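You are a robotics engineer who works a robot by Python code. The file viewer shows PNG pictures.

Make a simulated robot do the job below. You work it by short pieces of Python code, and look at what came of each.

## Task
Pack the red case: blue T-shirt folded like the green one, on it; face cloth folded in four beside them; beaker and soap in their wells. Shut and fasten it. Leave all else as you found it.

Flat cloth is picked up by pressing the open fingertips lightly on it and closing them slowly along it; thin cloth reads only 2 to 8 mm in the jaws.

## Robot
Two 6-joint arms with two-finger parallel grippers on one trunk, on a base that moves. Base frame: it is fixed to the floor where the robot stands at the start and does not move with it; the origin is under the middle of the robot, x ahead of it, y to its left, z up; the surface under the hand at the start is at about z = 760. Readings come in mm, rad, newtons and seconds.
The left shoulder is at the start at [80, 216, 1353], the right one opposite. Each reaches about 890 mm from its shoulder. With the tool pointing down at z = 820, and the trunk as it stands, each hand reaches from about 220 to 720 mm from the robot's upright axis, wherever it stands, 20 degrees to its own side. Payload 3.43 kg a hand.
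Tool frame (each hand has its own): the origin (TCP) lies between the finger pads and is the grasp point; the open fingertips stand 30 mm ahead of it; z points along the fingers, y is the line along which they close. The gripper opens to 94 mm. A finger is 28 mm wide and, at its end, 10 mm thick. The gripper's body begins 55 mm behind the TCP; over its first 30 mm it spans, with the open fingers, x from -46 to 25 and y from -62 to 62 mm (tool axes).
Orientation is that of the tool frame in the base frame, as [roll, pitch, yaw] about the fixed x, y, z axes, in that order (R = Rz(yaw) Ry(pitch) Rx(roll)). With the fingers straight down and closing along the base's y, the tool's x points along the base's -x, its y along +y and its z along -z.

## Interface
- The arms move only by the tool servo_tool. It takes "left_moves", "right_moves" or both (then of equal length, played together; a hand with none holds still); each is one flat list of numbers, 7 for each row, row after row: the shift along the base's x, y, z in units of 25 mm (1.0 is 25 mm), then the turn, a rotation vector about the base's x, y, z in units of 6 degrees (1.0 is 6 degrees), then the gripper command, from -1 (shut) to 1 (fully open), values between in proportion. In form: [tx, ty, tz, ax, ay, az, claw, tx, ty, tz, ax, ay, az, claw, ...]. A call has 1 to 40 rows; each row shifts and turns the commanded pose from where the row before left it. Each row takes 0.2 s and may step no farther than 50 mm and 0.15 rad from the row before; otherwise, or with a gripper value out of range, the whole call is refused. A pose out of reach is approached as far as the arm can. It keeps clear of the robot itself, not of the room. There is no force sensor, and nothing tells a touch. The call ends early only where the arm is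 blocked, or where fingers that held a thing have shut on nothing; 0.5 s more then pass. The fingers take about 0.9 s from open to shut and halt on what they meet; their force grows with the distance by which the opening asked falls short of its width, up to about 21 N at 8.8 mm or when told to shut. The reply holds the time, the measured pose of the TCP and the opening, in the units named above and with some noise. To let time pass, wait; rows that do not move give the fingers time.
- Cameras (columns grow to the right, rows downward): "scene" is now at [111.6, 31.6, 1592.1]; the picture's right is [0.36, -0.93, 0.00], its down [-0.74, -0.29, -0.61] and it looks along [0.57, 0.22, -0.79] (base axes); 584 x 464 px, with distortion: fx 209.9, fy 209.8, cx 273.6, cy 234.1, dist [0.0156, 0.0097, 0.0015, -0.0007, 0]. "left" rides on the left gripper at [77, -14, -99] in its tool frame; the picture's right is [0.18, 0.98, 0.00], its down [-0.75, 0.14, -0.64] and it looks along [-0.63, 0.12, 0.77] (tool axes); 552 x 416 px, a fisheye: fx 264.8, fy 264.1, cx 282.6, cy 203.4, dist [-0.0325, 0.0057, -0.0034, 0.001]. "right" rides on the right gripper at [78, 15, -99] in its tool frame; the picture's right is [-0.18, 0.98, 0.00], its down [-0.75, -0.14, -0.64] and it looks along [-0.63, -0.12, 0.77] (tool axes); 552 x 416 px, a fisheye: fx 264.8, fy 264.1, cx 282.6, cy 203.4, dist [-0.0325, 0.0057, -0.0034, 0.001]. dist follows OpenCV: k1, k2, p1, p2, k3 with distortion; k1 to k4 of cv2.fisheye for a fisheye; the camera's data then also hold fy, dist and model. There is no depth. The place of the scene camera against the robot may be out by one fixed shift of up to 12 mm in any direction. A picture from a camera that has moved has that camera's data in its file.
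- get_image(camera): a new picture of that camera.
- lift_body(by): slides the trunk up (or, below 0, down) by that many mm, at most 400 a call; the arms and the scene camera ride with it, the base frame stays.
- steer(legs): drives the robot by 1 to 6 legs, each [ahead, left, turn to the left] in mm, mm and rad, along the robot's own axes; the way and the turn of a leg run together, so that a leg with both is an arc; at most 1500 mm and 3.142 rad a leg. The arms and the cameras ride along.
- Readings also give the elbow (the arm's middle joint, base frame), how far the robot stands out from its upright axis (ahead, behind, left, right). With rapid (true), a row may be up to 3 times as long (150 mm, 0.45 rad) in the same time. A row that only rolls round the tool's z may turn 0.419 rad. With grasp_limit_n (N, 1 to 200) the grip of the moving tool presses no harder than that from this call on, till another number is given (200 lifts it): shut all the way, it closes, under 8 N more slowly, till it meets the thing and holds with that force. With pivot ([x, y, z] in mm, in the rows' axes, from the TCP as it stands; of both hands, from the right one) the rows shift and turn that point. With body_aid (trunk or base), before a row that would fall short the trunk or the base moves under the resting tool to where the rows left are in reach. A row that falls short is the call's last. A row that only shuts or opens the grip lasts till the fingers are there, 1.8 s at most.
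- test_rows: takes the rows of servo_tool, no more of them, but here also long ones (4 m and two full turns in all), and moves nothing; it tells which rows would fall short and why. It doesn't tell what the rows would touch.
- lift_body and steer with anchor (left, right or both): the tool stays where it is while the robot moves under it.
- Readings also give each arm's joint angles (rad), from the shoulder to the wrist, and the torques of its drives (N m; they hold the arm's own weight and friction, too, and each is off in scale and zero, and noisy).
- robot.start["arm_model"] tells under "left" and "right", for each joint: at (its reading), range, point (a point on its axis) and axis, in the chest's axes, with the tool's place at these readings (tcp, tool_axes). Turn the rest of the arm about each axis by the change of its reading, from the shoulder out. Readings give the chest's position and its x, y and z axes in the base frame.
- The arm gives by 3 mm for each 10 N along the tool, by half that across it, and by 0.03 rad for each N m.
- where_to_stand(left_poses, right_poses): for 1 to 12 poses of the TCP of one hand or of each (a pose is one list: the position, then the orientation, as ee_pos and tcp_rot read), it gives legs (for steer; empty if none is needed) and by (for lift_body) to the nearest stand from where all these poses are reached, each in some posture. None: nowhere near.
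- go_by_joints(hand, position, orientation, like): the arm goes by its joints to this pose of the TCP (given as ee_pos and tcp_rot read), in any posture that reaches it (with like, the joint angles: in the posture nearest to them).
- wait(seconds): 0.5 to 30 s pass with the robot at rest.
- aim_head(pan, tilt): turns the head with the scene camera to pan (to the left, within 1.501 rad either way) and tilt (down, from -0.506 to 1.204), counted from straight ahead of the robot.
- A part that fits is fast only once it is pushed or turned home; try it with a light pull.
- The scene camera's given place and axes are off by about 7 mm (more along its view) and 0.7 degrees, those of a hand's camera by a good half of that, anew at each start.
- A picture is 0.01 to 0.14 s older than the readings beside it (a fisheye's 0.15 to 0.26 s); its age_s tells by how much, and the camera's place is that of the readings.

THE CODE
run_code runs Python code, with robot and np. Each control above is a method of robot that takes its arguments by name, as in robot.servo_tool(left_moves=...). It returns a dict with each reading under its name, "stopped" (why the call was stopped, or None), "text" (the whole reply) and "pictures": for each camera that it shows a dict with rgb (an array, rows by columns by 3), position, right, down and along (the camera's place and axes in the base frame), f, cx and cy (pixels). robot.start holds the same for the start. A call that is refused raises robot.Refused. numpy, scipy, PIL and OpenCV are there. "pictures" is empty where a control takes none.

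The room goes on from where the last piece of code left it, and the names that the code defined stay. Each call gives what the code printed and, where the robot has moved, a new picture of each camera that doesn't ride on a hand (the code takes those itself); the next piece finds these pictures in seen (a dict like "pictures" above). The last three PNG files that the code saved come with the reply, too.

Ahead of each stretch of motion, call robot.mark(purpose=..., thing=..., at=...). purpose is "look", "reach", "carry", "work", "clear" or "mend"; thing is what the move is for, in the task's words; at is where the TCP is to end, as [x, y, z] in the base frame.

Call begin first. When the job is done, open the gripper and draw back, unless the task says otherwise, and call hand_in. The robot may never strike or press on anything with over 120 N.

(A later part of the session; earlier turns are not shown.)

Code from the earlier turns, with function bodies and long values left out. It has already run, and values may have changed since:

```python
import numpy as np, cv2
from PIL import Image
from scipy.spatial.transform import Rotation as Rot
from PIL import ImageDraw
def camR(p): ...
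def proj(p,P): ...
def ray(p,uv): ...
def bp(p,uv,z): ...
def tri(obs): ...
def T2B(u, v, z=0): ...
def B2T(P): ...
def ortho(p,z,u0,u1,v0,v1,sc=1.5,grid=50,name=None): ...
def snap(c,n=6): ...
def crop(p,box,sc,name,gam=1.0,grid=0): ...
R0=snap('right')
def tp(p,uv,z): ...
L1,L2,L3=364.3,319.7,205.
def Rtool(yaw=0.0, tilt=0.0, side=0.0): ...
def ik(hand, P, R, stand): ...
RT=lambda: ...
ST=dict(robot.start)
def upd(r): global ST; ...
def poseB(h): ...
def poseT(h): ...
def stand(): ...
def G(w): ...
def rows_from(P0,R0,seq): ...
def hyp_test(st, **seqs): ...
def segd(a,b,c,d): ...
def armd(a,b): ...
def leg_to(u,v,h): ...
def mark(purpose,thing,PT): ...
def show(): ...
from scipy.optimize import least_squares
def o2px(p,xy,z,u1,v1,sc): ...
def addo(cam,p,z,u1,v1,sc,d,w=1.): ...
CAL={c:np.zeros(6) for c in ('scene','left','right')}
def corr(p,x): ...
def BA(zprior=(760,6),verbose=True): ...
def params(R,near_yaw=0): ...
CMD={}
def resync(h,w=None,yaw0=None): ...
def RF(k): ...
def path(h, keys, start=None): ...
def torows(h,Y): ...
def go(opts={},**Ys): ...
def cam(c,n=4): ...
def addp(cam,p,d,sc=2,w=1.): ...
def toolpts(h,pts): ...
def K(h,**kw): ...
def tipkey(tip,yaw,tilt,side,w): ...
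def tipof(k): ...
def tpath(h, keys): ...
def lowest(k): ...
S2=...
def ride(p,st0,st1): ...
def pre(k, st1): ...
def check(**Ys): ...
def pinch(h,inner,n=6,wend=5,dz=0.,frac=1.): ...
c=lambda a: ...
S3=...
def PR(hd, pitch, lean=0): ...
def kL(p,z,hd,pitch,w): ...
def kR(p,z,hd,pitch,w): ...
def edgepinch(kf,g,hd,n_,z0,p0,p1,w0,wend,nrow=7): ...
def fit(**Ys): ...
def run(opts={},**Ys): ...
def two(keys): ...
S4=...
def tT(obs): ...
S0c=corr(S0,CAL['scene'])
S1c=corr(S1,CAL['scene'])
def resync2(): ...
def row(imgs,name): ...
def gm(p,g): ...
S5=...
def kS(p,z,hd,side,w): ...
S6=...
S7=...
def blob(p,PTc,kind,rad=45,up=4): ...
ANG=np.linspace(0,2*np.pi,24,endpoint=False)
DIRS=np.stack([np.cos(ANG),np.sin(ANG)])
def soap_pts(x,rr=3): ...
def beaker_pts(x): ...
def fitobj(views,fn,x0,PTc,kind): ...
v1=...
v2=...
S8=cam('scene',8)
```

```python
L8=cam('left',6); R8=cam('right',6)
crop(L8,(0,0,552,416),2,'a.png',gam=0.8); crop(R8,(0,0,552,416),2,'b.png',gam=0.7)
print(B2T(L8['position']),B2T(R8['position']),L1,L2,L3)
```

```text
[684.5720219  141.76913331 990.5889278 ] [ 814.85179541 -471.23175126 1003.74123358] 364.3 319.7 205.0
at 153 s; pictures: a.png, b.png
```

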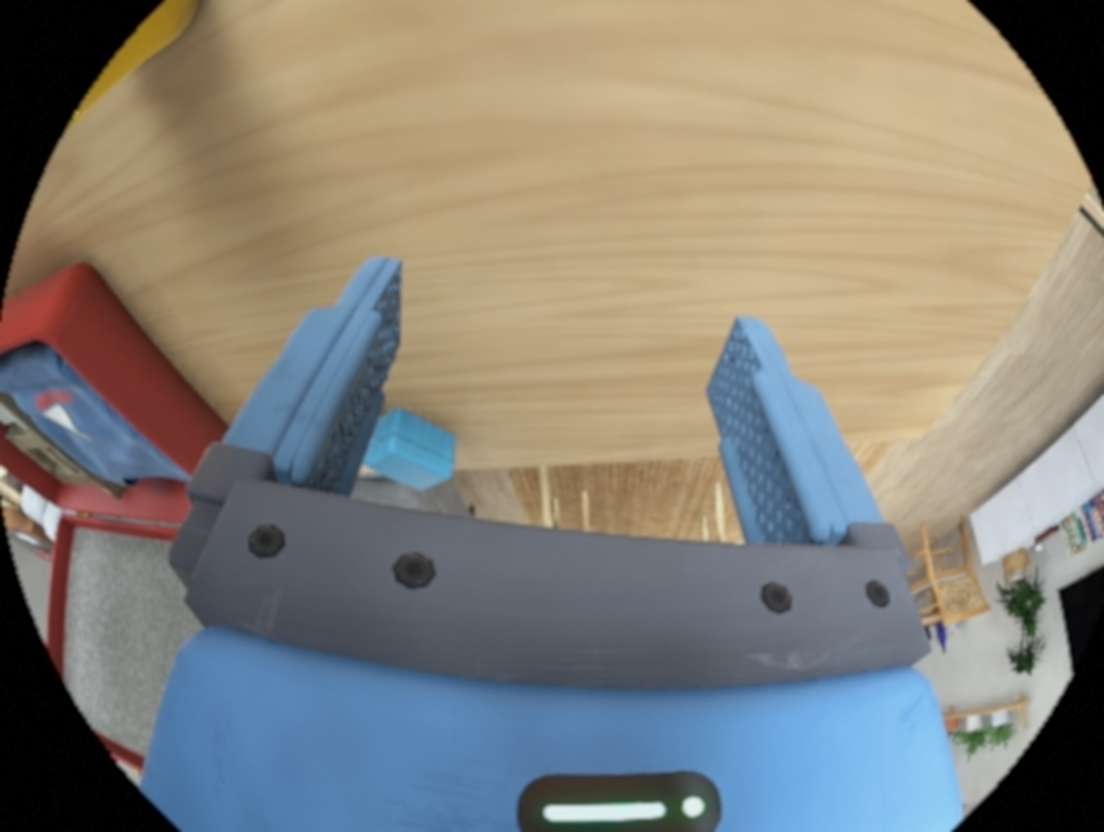

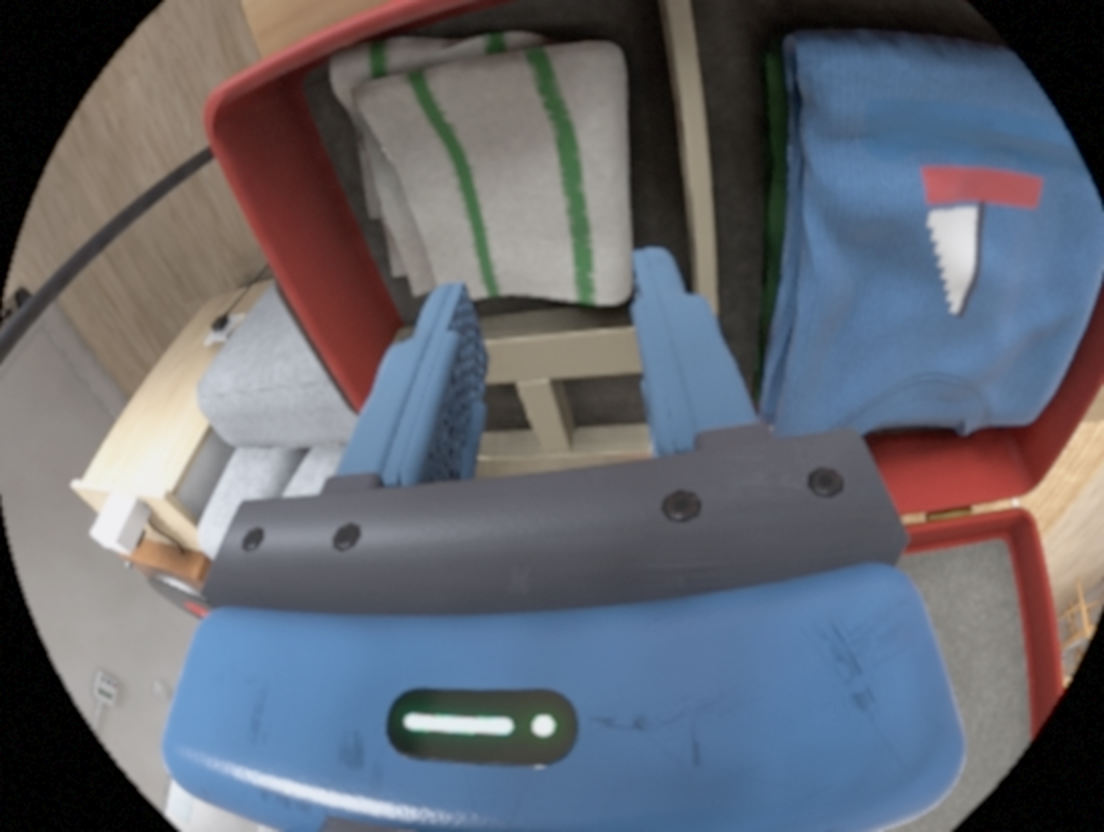

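```python
ims=[]
views=dict(S0=S0c,S1=S1c,S2=S2,S3=S3,S4=S4,S5=S5,S6=S6,S7=S7,S8=S8)
for n,p in views.items():
    uv=proj(p,T2B(660,-39,805)); x,y=int(uv[0]),int(uv[1]); print(n,np.round(B2T(p['position'])),x,y)
    ims.append(crop(p,(x-25,y-25,x+25,y+25),6,None))
W=Image.new('RGB',(1500,600))
for i,I in enumerate(ims): W.paste(I,((i%5)*300,(i//5)*300))
W.save('a.png')
ims=[]
for n,p in views.items():
    ims.append(ortho(gm(p,0.6),797,950,1130,-650,-430,1.5,grid=50))
W=Image.new('RGB',(330*3,270*3))
for i,I in enumerate(ims): W.paste(I,((i%3)*330,(i//3)*270))
W.save('b.png')
print([k for k in ST.keys()]); print({k:ST[k] for k in ST if 'stand' in k or 'out' in k})
```

```text
S0 [ 118.  -10. 1585.] 281 244
S1 [ 346.  297. 1539.] 345 245
S2 [ 346.  297. 1539.] 345 245
S3 [ 392.   92. 1539.] 322 276
S4 [ 407.  191. 1539.] 345 279
S5 [ 436. -326. 1543.] 193 293
S6 [ 375. -254. 1543.] 217 276
S7 [ 375. -254. 1543.] 217 276
S8 [ 375. -254. 1543.] 217 276
['stopped', 'text', 'time', 'left_ee_pos', 'left_tcp_rot', 'left_finger_gap', 'left_joint angles', 'left_joint torques', 'left_elbow', 'right_ee_pos', 'right_tcp_rot', 'right_finger_gap', 'right_joint angles', 'right_joint torques', 'right_elbow', 'trunk travel left (down, up)', 'robot x, y, heading', 'stands out', 'chest position', 'chest axes', 'head pan, tilt', 'pictures', 'arm_model', "left joints allow a turn about the tool's z of", "right joints allow a turn about the tool's z of"]
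{'stands out': [680.0, 400.0, 450.0, 350.0], "left joints allow a turn about the tool's z of": [2.269, -3.491], "right joints allow a turn about the tool's z of": [2.967, -2.967]}
at 153 s; pictures: a.png, b.png
```

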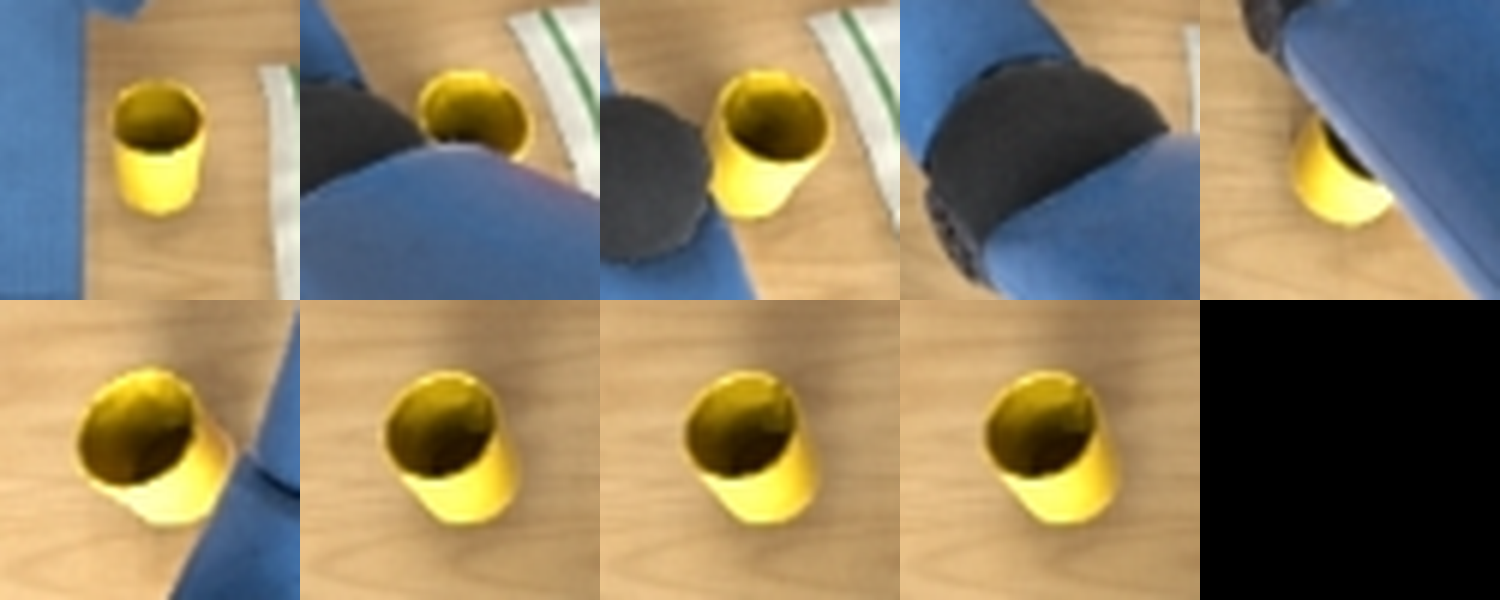

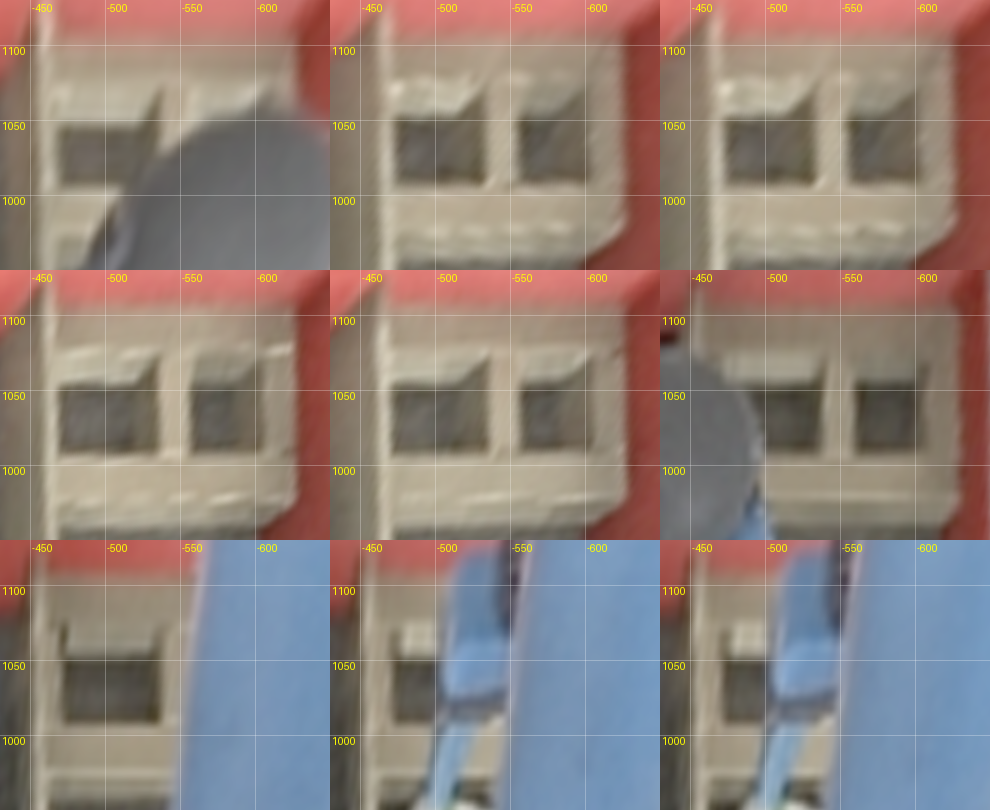

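```python
xb,ims=fitobj([(S0c,25),(S8,25),(S2,25),(S5,25)],beaker_pts,[660,-39,27,33,90],(660,-39,790),'beaker')
def overlay(p,pts_list,box,sc,name=None,gam=1.0,cols=((255,0,0),(0,255,0),(0,255,255),(255,0,255))):
    I=crop(p,box,sc,None,gam); D=ImageDraw.Draw(I)
    for j,P in enumerate(pts_list):
        uv=(proj(p,P)+.5-[box[0],box[1]])*sc
        D.line([tuple(x) for x in uv],fill=cols[j%len(cols)],width=1)
    if name: I.save(name)
    return I
def circ(u,v,z,r): 
    t=np.linspace(0,2*np.pi,60); return T2B(u+r*np.cos(t),v+r*np.sin(t),z)
def bk(x): return [circ(x[0],x[1],760,x[2]),circ(x[0],x[1],760+x[4],x[3])]
ims=[]
for p in (S0c,S2,S5,S8):
    uv=proj(p,T2B(660,-39,805)); x,y=int(uv[0]),int(uv[1])
    ims.append(overlay(p,bk(xb),(x-22,y-22,x+22,y+22),8))
row(ims,'a.png')
xs,ims=fitobj([(S0c,25),(S8,25),(S2,25),(S5,25),(S3,25),(L8,45)],soap_pts,[1050,-5.5,36,62,42,38],(1050,-5.5,780),'soap'); row(ims,'b.png')
for st in [(315,-110,np.radians(10),1318),(315,-130,np.radians(10),1318),(320,-110,np.radians(5),1318),(305,-130,np.radians(15),1318)]:
    print(st)
    for nm,tip,yaw,tilt in [('beaker',(672,-30,812),30,25),('beaker up',(680,-30,900),30,25),('bwell',(1055,-504,820),0,25),('bwell up',(1055,-504,880),0,25),('soap',(1050,-5,784),36,26),('swell',(1043,-582,800),0,26)]:
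        k=tipkey(tip,yaw,tilt,0,94); r=ik('right',k[:3],RF(k),st); print('  ',nm,r['ok'],round(r['D']),r.get('q'),np.round(r['E']) if 'E' in r else '')
```

```text
beaker [664.6 -41.3  22.6  32.9  84.7] rms 0.48 2
soap [1033.3   -6.4   40.    62.4   35.3   53.7] rms 7.35 6
(315, -110, np.float64(0.17453292519943295), 1318)
   beaker True 403 [ 0.8   -0.2    0.     2.106  0.186 -1.51  -0.425] [ 411. -338.  955.]
   beaker up True 348 [ 0.777 -0.092  0.     2.3    0.181 -1.803 -0.35 ] [ 433. -305.  954.]
   bwell True 628 [-0.531  0.619  0.     1.032 -0.156 -1.242  0.376] [ 656. -392. 1044.]
   bwell up True 604 [-0.531  0.63   0.     1.2   -0.15  -1.42   0.348] [ 659. -394. 1047.]
   soap True 671 [ 0.251  0.784  0.     0.608 -0.109 -0.95   0.246] [ 688. -192. 1088.]
   swell True 654 [-0.667  0.704  0.     0.81  -0.233 -1.12   0.553] [ 662. -433. 1066.]
(315, -130, np.float64(0.17453292519943295), 1318)
   beaker True 415 [ 0.839 -0.153  0.     2.063  0.2   -1.52  -0.46 ] [ 421. -344.  954.]
   beaker up True 361 [ 0.816 -0.047  0.     2.253  0.197 -1.807 -0.382] [ 442. -312.  954.]
   bwell True 623 [-0.497  0.594  0.     1.075 -0.141 -1.256  0.338] [ 653. -403. 1039.]
   bwell up True 597 [-0.497  0.609  0.     1.238 -0.136 -1.431  0.313] [ 656. -404. 1042.]
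   soap True 679 [ 0.282  0.855  0.     0.471 -0.098 -0.88   0.217] [ 698. -197. 1108.]
   swell True 646 [-0.636  0.662  0.     0.887 -0.216 -1.146  0.511] [ 656. -441. 1055.]
(320, -110, np.float64(0.08726646259971647), 1318)
   beaker True 413 [ 0.87  -0.158  0.     2.068  0.179 -1.51  -0.408] [ 406. -334.  954.]
   beaker up True 360 [ 0.847 -0.051  0.     2.257  0.174 -1.799 -0.336] [ 429. -303.  954.]
   bwell True 636 [-0.421  0.653  0.     0.971 -0.148 -1.213  0.356] [ 654. -400. 1053.]
   bwell up True 612 [-0.421  0.66   0.     1.147 -0.141 -1.394  0.329] [ 656. -400. 1054.]
   soap False 685 None 
   swell True 661 [-0.556  0.74   0.     0.745 -0.226 -1.085  0.534] [ 661. -441. 1075.]
(305, -130, np.float64(0.2617993877991494), 1318)
   beaker True 406 [ 0.752 -0.189  0.     2.096  0.2   -1.518 -0.461] [ 421. -344.  955.]
   beaker up True 351 [ 0.728 -0.082  0.     2.29   0.197 -1.809 -0.381] [ 442. -311.  954.]
   bwell True 620 [-0.607  0.584  0.     1.093 -0.151 -1.266  0.361] [ 655. -396. 1036.]
   bwell up True 595 [-0.607  0.6    0.     1.254 -0.145 -1.441  0.334] [ 659. -397. 1040.]
   soap True 669 [ 0.183  0.769  0.     0.639 -0.098 -0.962  0.221] [ 689. -198. 1083.]
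   swell True 645 [-0.746  0.657  0.     0.896 -0.225 -1.155  0.534] [ 660. -434. 1054.]
at 153 s; pictures: a.png, b.png
```

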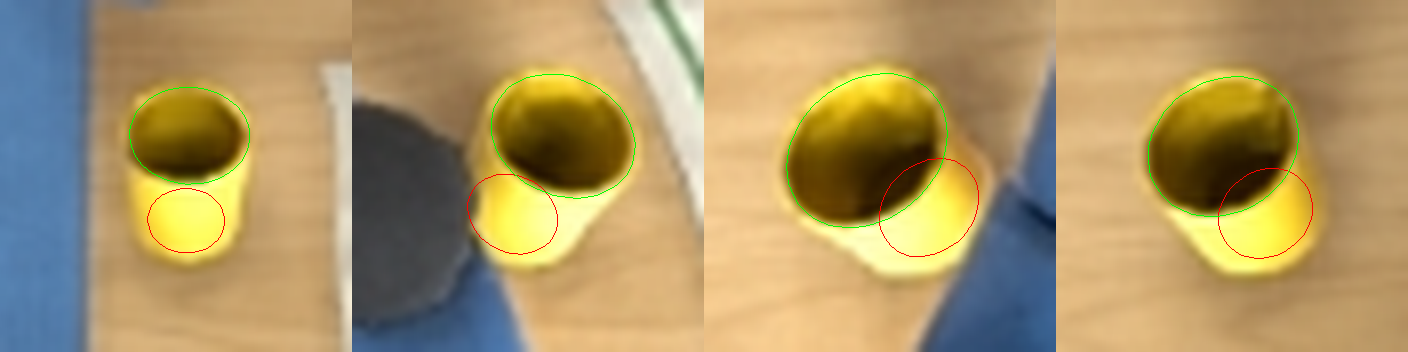

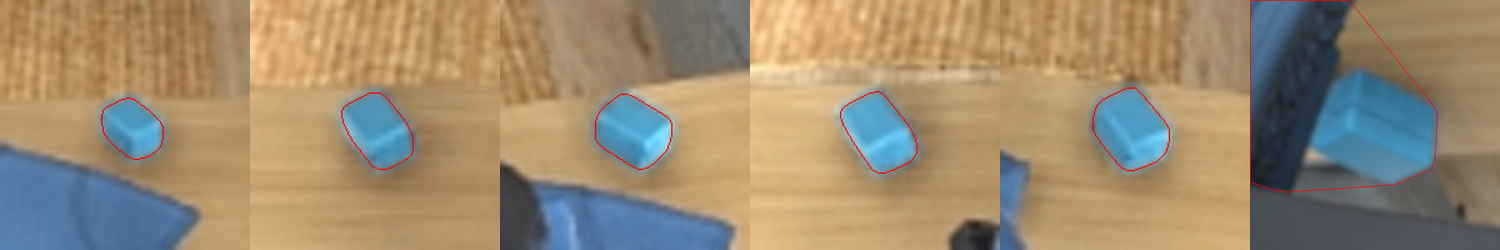

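```python
xs,ims=fitobj([(S0c,25),(S8,25),(S2,25),(S5,25),(S3,25)],soap_pts,[1050,-5.5,36,62,42,38],(1050,-5.5,780),'soap')
def boxl(x,z0=760):
    cu,cv,yaw,Ln,Wd,H=x; c,s=np.cos(np.radians(yaw)),np.sin(np.radians(yaw))
    C=[(cu+c*a*Ln/2-s*b*Wd/2,cv+s*a*Ln/2+c*b*Wd/2) for a,b in((1,1),(1,-1),(-1,-1),(-1,1),(1,1))]
    return [np.array([T2B(u,v,z0+z) for u,v in C]) for z in (0,H)]
ims=[]
for p,r in ((S0c,14),(S2,14),(S8,14),(L8,35)):
    uv=proj(p,T2B(1050,-5,780)); x,y=int(uv[0]),int(uv[1])
    ims.append(overlay(p,boxl(xs),(x-r,y-r,x+r,y+r),175/r))
row(ims,'b.png')
xb=np.array([661.5,-40.5,28.5,33,88])
ims=[]
for p in (S0c,S2,S5,S8):
    uv=proj(p,T2B(660,-39,805)); x,y=int(uv[0]),int(uv[1])
    ims.append(overlay(p,bk(xb),(x-22,y-22,x+22,y+22),8))
row(ims,'a.png')
```

```text
soap [1050.    -5.2   36.    61.7   42.    36.9] rms 0.18 5
at 153 s; pictures: b.png, a.png
```

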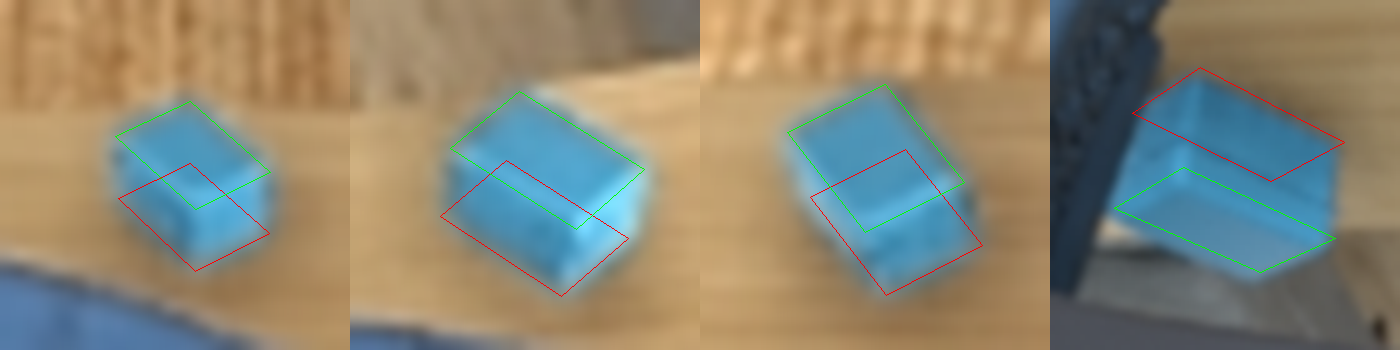

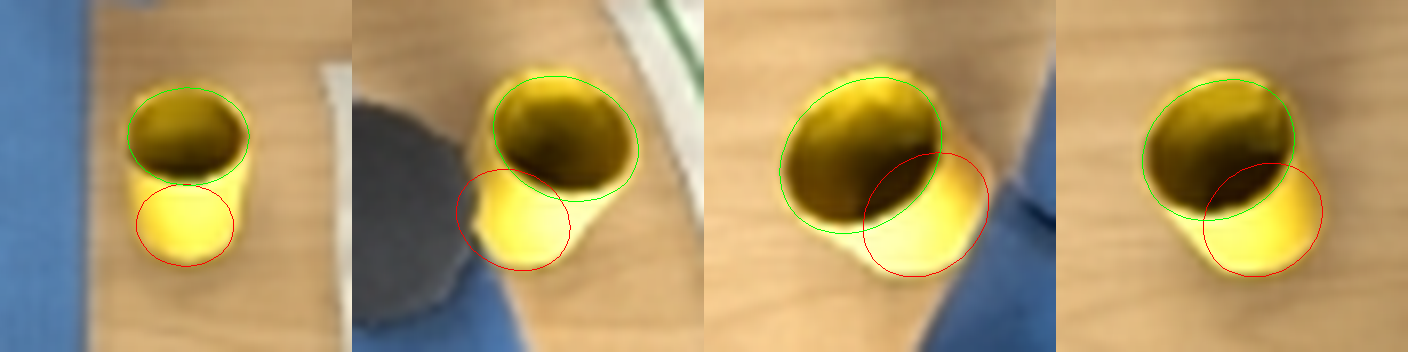

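```python
mark('reach','beaker',[660,-42,848])
r=robot.steer(legs=[leg_to(315,-110,np.radians(10))]); upd(r); resync2(); show()
print(CMD)
S9=cam('scene',8); R9=cam('right',6)
crop(S9,(100,100,480,400),3,'a.png',gam=0.8); crop(R9,(0,0,552,416),2,'b.png',gam=0.7)
```

```text
t 155.4 stop None stand [ 3.14677e+02 -1.05963e+02  1.75000e-01  1.31800e+03]
left [759.3 370.6 917.4] z [ 0.277  0.045 -0.96 ] y [0.07  0.995 0.067] gap 90.2 q [0.433, 0.272, 0.0, 1.855, 0.126, -1.866, -0.635] tq [-0.69, 13.53, -0.1, 7.47, 0.26, 0.08, -0.06]
right [ 982.3 -236.4  909.5] z [ 0.12  -0.088 -0.989] y [-0.167  0.98  -0.108] gap 45.1 q [0.012, 0.562, 0.0, 1.381, -0.108, -1.836, -0.045] tq [0.86, 19.58, -0.65, 7.3, -0.27, -0.03, -0.09]
{'left': array([759.300393  , 370.60509061, 917.4       ,  -5.12266361,
        15.81363515,   3.98736534,  90.        ]), 'right': array([ 982.28513138, -236.40780584,  909.5       ,   10.28990108,
          5.90146529,   -6.22190074,   45.        ])}
at 155 s; pictures: scene, a.png, b.png
```

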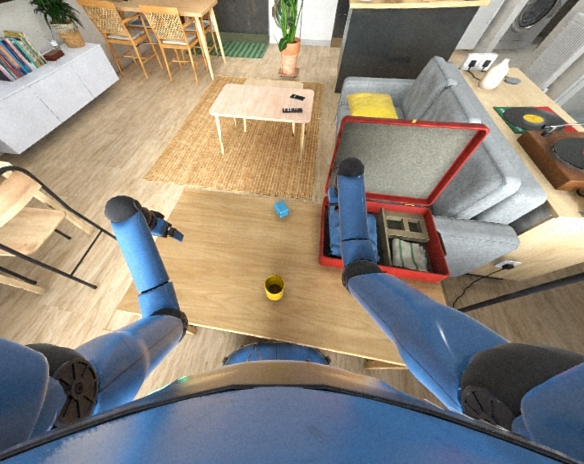

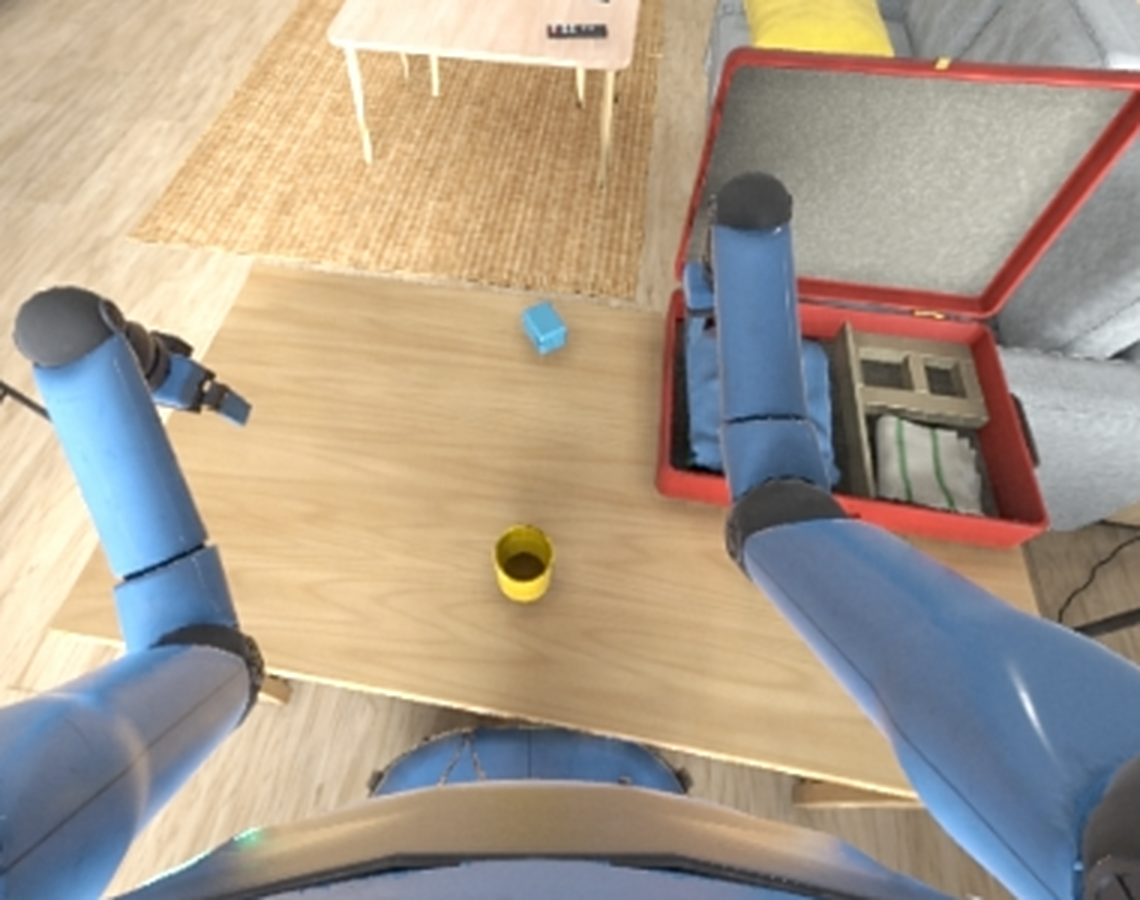

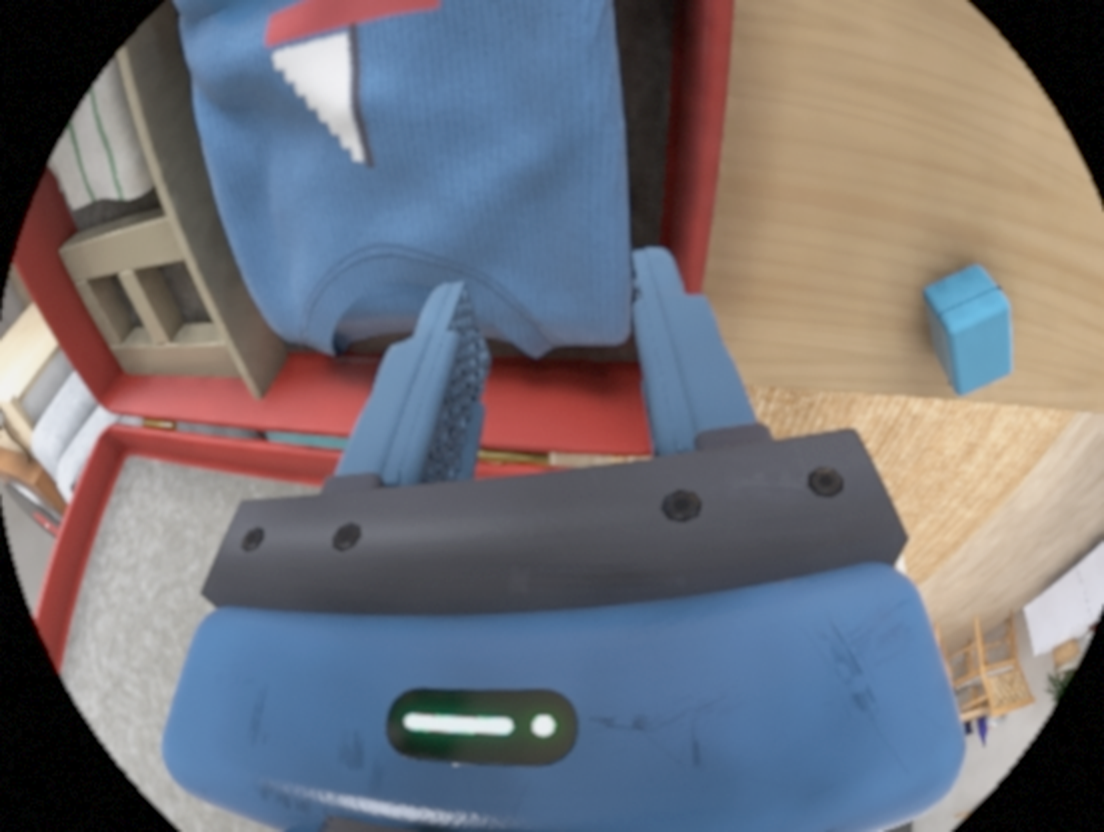

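```python
mark('reach','beaker',[660,-43,848])
Y=tpath('right',[(6,[815,-140,890,28,17,-2,80]),(12,[657,-46,868,42,25,0,94])])
if run(right=Y):
    R10=cam('right',6)
    overlay(R10,bk([663,-40.5,29,32,84]),(0,0,552,416),2,'a.png',gam=0.9)
```

```text
right n 12 bad [] Dmax 554 step 39.7 rot 0.077 q6 -1.91
every row is in reach
right at [647.3 -56.3 894.9] err [-0.2 -1.8 -0.3] ang [41.9 25.1  0.1] gap 94.1 tq [-0.06, 5.8, 0.07, 7.02, -0.14, 0.33, -0.01]
at 158 s; pictures: scene, a.png
```

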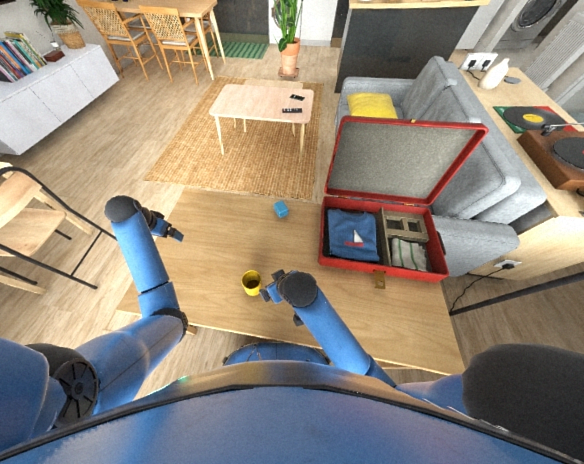

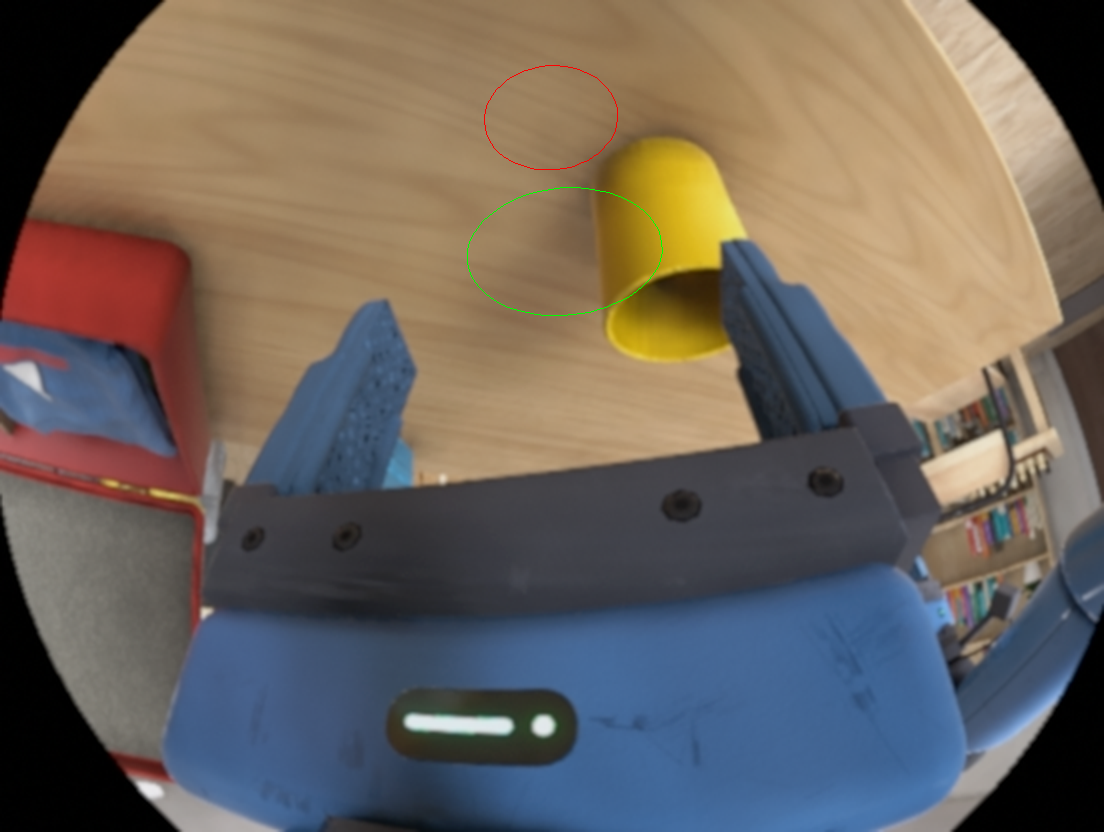

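```python
S10=cam('scene',8)
print(np.round([tipof(y) for y in Y],0)); print(ST['text'])
row([crop(S9,(220,250,340,340),5,None,grid=10),crop(S10,(220,250,340,340),5,None,grid=10)],'a.png')
crop(R10,(280,55,400,195),7,'b.png',grid=10)
print(stand(), B2T(S9['position']),B2T(S10['position']))
```

```text
[[ 970. -230.  882.]
 [ 945. -215.  884.]
 [ 913. -197.  886.]
 [ 879. -177.  888.]
 [ 845. -158.  889.]
 [ 815. -140.  890.]
 [ 785. -122.  889.]
 [ 752. -103.  885.]
 [ 719.  -83.  880.]
 [ 690.  -66.  875.]
 [ 668.  -53.  871.]
 [ 657.  -46.  868.]]
time: 158.3
left_ee_pos: [574.7, 618.0, 918.6]
left_tcp_rot: [3.07, 0.276, -2.862]
left_finger_gap: 90.2
left_joint angles: [0.433, 0.272, 0.0, 1.855, 0.126, -1.866, -0.635]
left_joint torques: [-0.76, 12.99, -0.13, 7.52, 0.15, 0.15, -0.01]
left_elbow: [363.0, 349.0, 979.0]
right_ee_pos: [623.9, 181.6, 894.9]
right_tcp_rot: [3.14, 0.438, -2.04]
right_finger_gap: 94.1
right_joint angles: [-0.726, -0.237, 0.0, 2.321, -0.07, -1.651, 0.148]
right_joint torques: [-0.06, 5.8, 0.07, 7.02, -0.14, 0.33, -0.01]
right_elbow: [498.0, -178.0, 957.0]
right joints allow a turn about the tool's z of: [2.793, -3.142]
trunk travel left (down, up): [-650.0, 190.0]
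robot x, y, heading: [332.4, 8.3, 0.543]
stands out: [560.0, 390.0, 460.0, 360.0]
chest position: [332.2, 12.3, 1318.0]
chest axes: [[0.8554, 0.518, -0.0003], [-0.518, 0.8554, 0.0], [0.0002, 0.0002, 1.0]]
head pan, tilt: [0.002, 1.0]
(np.float64(314.16701402349366), np.float64(-108.66102014780614), np.float64(0.1745011102575793), 1318.0) [ 425.27502119  -84.64444195 1542.53686027] [ 424.7739838   -87.86700553 1542.64052504]
at 158 s; pictures: a.png, b.png
```

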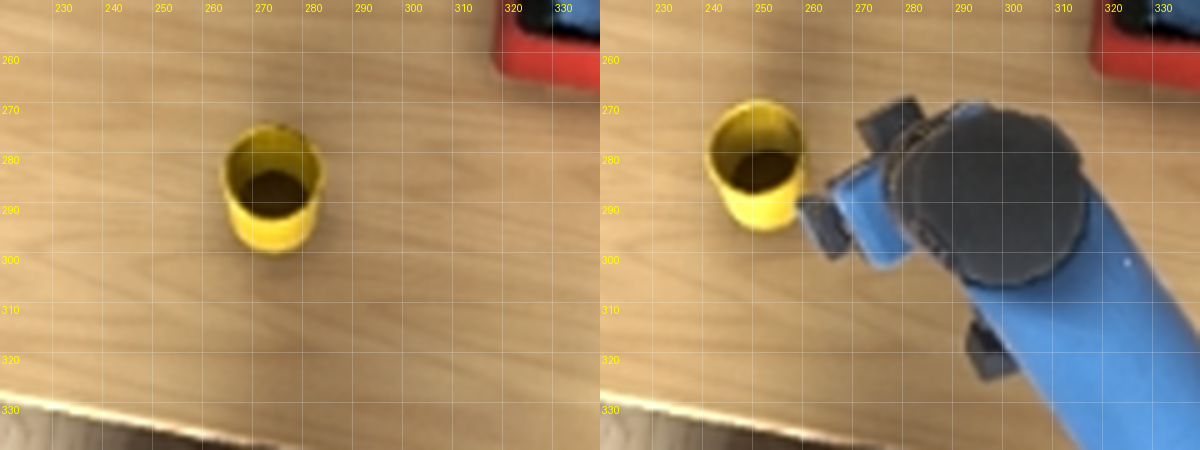

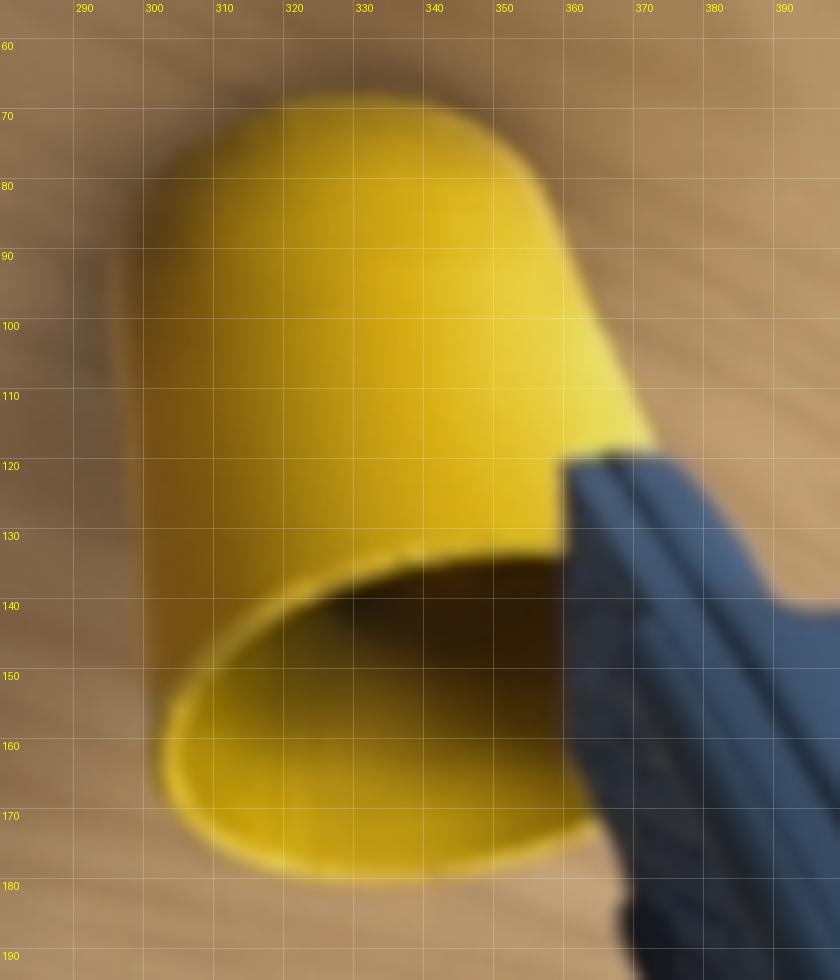

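```python
def c7(x,y): return np.array([280+x/7-.5,55+y/7-.5])
rim=[c7(*q) for q in [(560,545),(480,543),(400,549),(320,574),(260,608),(200,662),(166,720),(161,770),(180,820),(230,858),(300,880),(380,885),(460,874),(540,850),(590,828)]]
base=[c7(*q) for q in [(130,210),(180,162),(240,122),(300,98),(360,93),(420,101),(480,128),(525,165)]]
sideL=[c7(*q) for q in [(108,300),(122,450),(138,600)]]; sideR=[c7(*q) for q in [(565,240),(605,340),(645,430)]]
def c5(x,y,x0=600): return np.array([220+(x-x0)/5-.5,250+y/5-.5])
srim=[c5(*q) for q in [(757,99),(722,115),(708,150),(722,185),(757,196),(793,180),(805,145),(792,113)]]
sbase=[c5(*q) for q in [(735,218),(762,230),(790,220)]]
def dcurve(uv,C):
    a=C[:-1];b=C[1:];d=b-a;t=np.clip(((uv-a)*d).sum(1)/np.maximum((d*d).sum(1),1e-9),0,1); return np.min(np.linalg.norm(a+d*t[:,None]-uv,axis=1))
def res(x):
    B,Tp=bk(x[:5]); r=[]
    pb,pt=proj(R10,B),proj(R10,Tp)
    r+=[dcurve(q,pt) for q in rim]+[dcurve(q,pb) for q in base]
    pb,pt=proj(S10,B)+x[5:7],proj(S10,Tp)+x[5:7]
    r+=[dcurve(q,pt) for q in srim]+[dcurve(q,pb) for q in sbase]+list(x[5:7]*2)
    return np.array(r)
s=least_squares(res,[665,40,29,32,85,0,0]); print(np.round(s.x,1),np.sqrt(np.mean(s.fun**2))); xb=s.x[:5]
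row([overlay(R10,bk(xb),(280,55,400,195),5),overlay(S10,bk(xb),(230,260,280,310),10),overlay(S9,bk([663,-40.5,xb[2],xb[3],xb[4]]),(250,265,300,315),10)],'a.png')
```

```text
[ 6.759e+02  3.000e+01  3.740e+01  3.620e+01  7.720e+01 -2.000e+00
  2.000e-01] 1.1396637568747074
at 158 s; pictures: a.png
```

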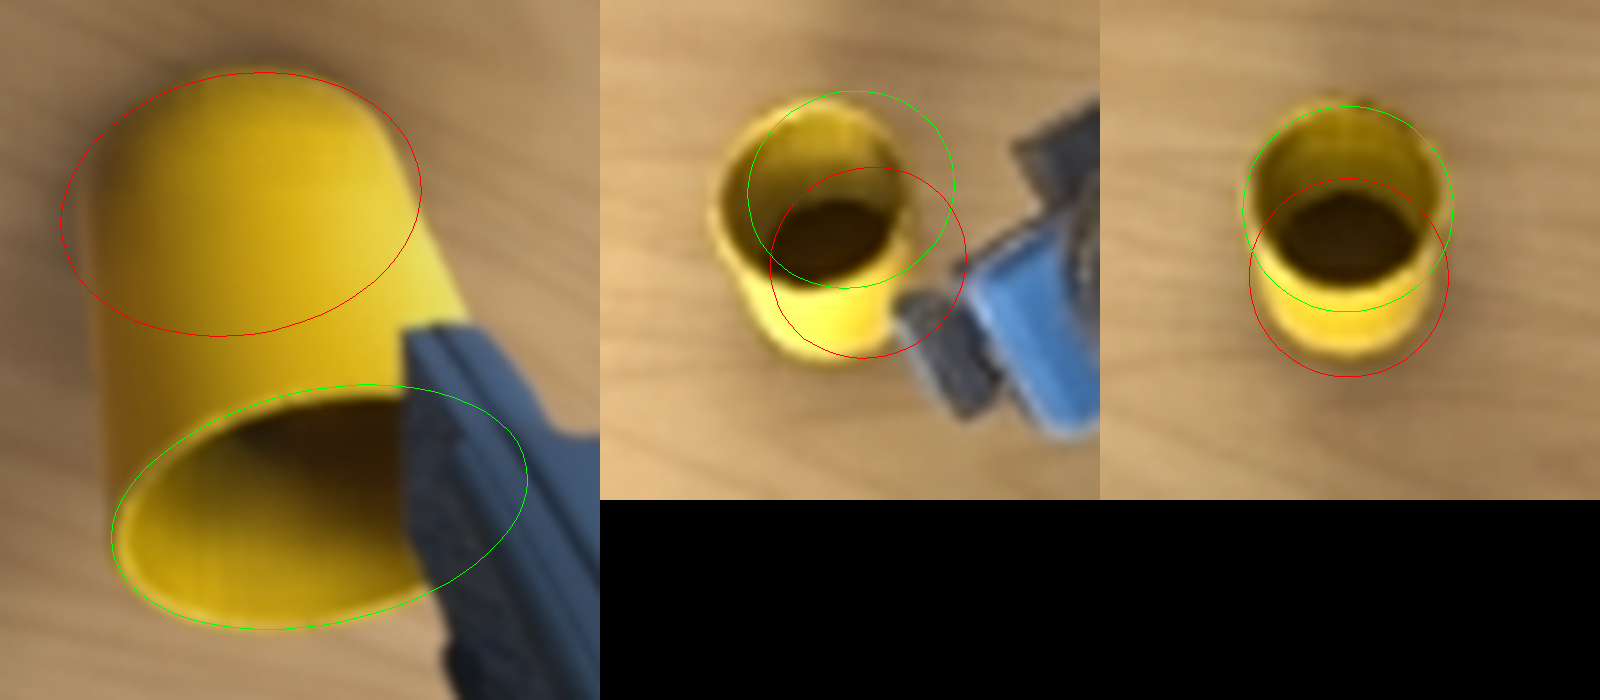

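```python
R11=cam('right',6); S11=cam('scene',8); L11=cam('left',4)
print(np.abs(R11['rgb'].astype(int)-R10['rgb']).mean(), B2T(R10['position']),B2T(R11['position']),B2T(S11['position']))
def lin(a,b,n=30): return np.array([T2B(*(np.array(a,float)+(np.array(b,float)-a)*t)) for t in np.linspace(0,1,n)])
ref=[lin((509,505,760),(509,-650,760)),lin((509,505,760),(1122,505,760)),lin((800,-191,831),(1120,-191,831)),lin((800,-191,831),(800,-637,831)),lin((800,-191,760),(800,-637,760)),lin((800,-191,760),(1120,-191,760))]
overlay(R11,ref+bk(xb),(0,0,552,416),2,'a.png')
overlay(S11,ref+boxl(xs),(100,150,480,400),3,'b.png')
crop(L11,(0,0,552,416),2,'c.png')
```

```text
0.4182677791713118 [ 555.70455778 -117.57328634  958.69533392] [ 555.70455778 -117.57328634  958.69533392] [ 424.7739838   -87.86700553 1542.64052504]
at 158 s; pictures: a.png, b.png, c.png
```

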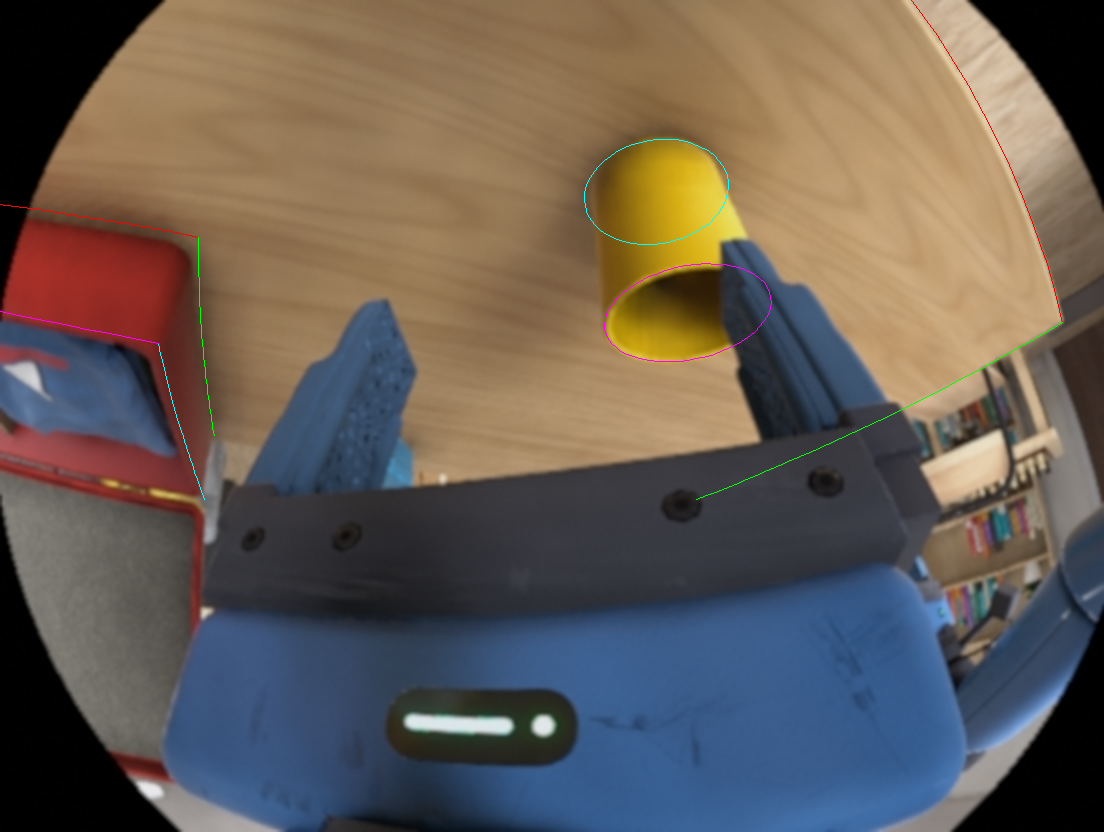

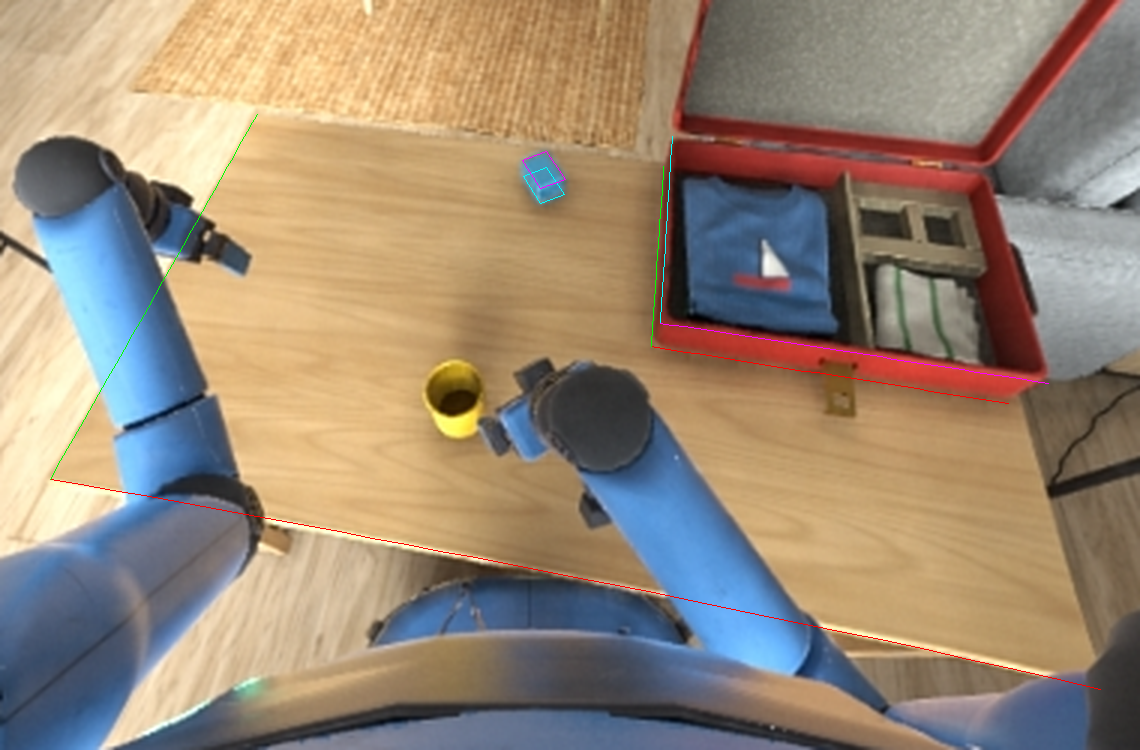

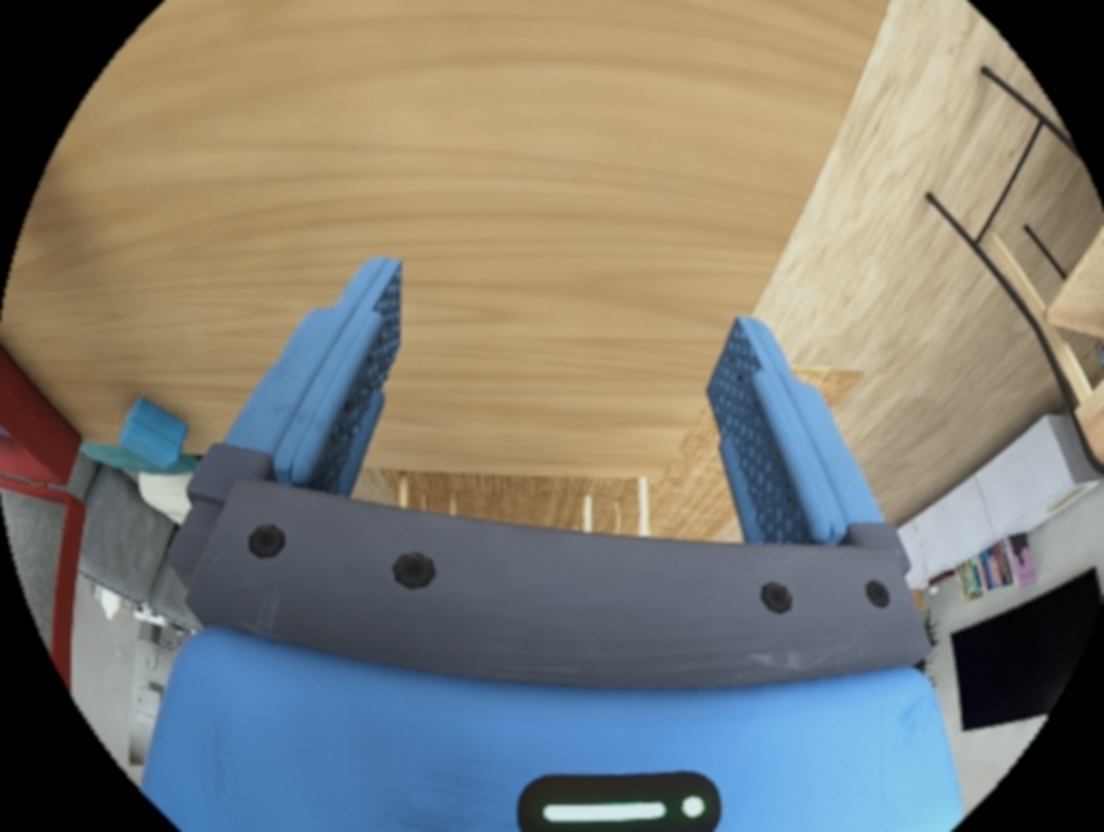

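```python
print(tp(S11,(251,279),845),tp(S9,(274,283.5),845))
def bk2(x):
    cu,cv,r0,r1,H,a,b=x; R=Rot.from_rotvec(np.radians([a,b,0])).as_matrix(); t=np.linspace(0,2*np.pi,90)
    out=[]
    for r,z in((r0,0),(r1,H)):
        P=np.stack([r*np.cos(t),r*np.sin(t),z+0*t],1)@R.T+[cu,cv,760+r0*np.radians(np.hypot(a,b))]
        out.append(T2B(P[:,0],P[:,1],P[:,2]))
    return out
def hulld(uv,pts):
    h=cv2.convexHull(pts.astype(np.float32))[:,0]; return dcurve(uv,np.vstack([h,h[:1]]).astype(float))*np.sign(-cv2.pointPolygonTest(h,(float(uv[0]),float(uv[1])),False)+1e-9)
def sdist(uv,C):
    return dcurve(uv,C)*np.sign(-cv2.pointPolygonTest(C.astype(np.float32),(float(uv[0]),float(uv[1])),False)+1e-9)
def res(x,lean):
    B,Tp=bk2(np.r_[x[:5],x[7:9]*lean]); r=[]
    pb,pt=proj(R10,B),proj(R10,Tp)
    r+=[sdist(q,pt) for q in rim]+[hulld(q,np.vstack([pb,pt])) for q in base+sideL+sideR]
    pb,pt=proj(S10,B)+x[5:7],proj(S10,Tp)+x[5:7]
    r+=[2*sdist(q,pt) for q in srim]+[2*hulld(q,np.vstack([pb,pt])) for q in sbase]+list(x[5:7]*2)+list(x[7:9]*0.01)
    return np.array(r)
for lean in (0,1):
    s=least_squares(res,[676,40,29,32,85,0,0,0.1,0.1],args=(lean,),diff_step=1e-3,x_scale=1); print(np.round(s.x,1).tolist(),np.sqrt(np.mean(s.fun**2)))
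    x=np.r_[s.x[:5],s.x[7:9]*lean]
    row([overlay(R10,bk2(x),(280,55,400,195),5),overlay(S10,bk2(x),(230,260,280,310),10)],'ab'[lean]+'.png')
```

```text
[668.1  40.5 845. ] [665.9 -39.  845. ]
[673.5, 27.4, 34.1, 35.5, 79.4, -3.6, 0.1, 0.0, 0.0] 1.3197940255367384
[673.7, 27.5, 34.2, 35.5, 79.3, -3.5, 0.1, -0.0, -0.0] 1.320351598219157
at 158 s; pictures: a.png, b.png
```

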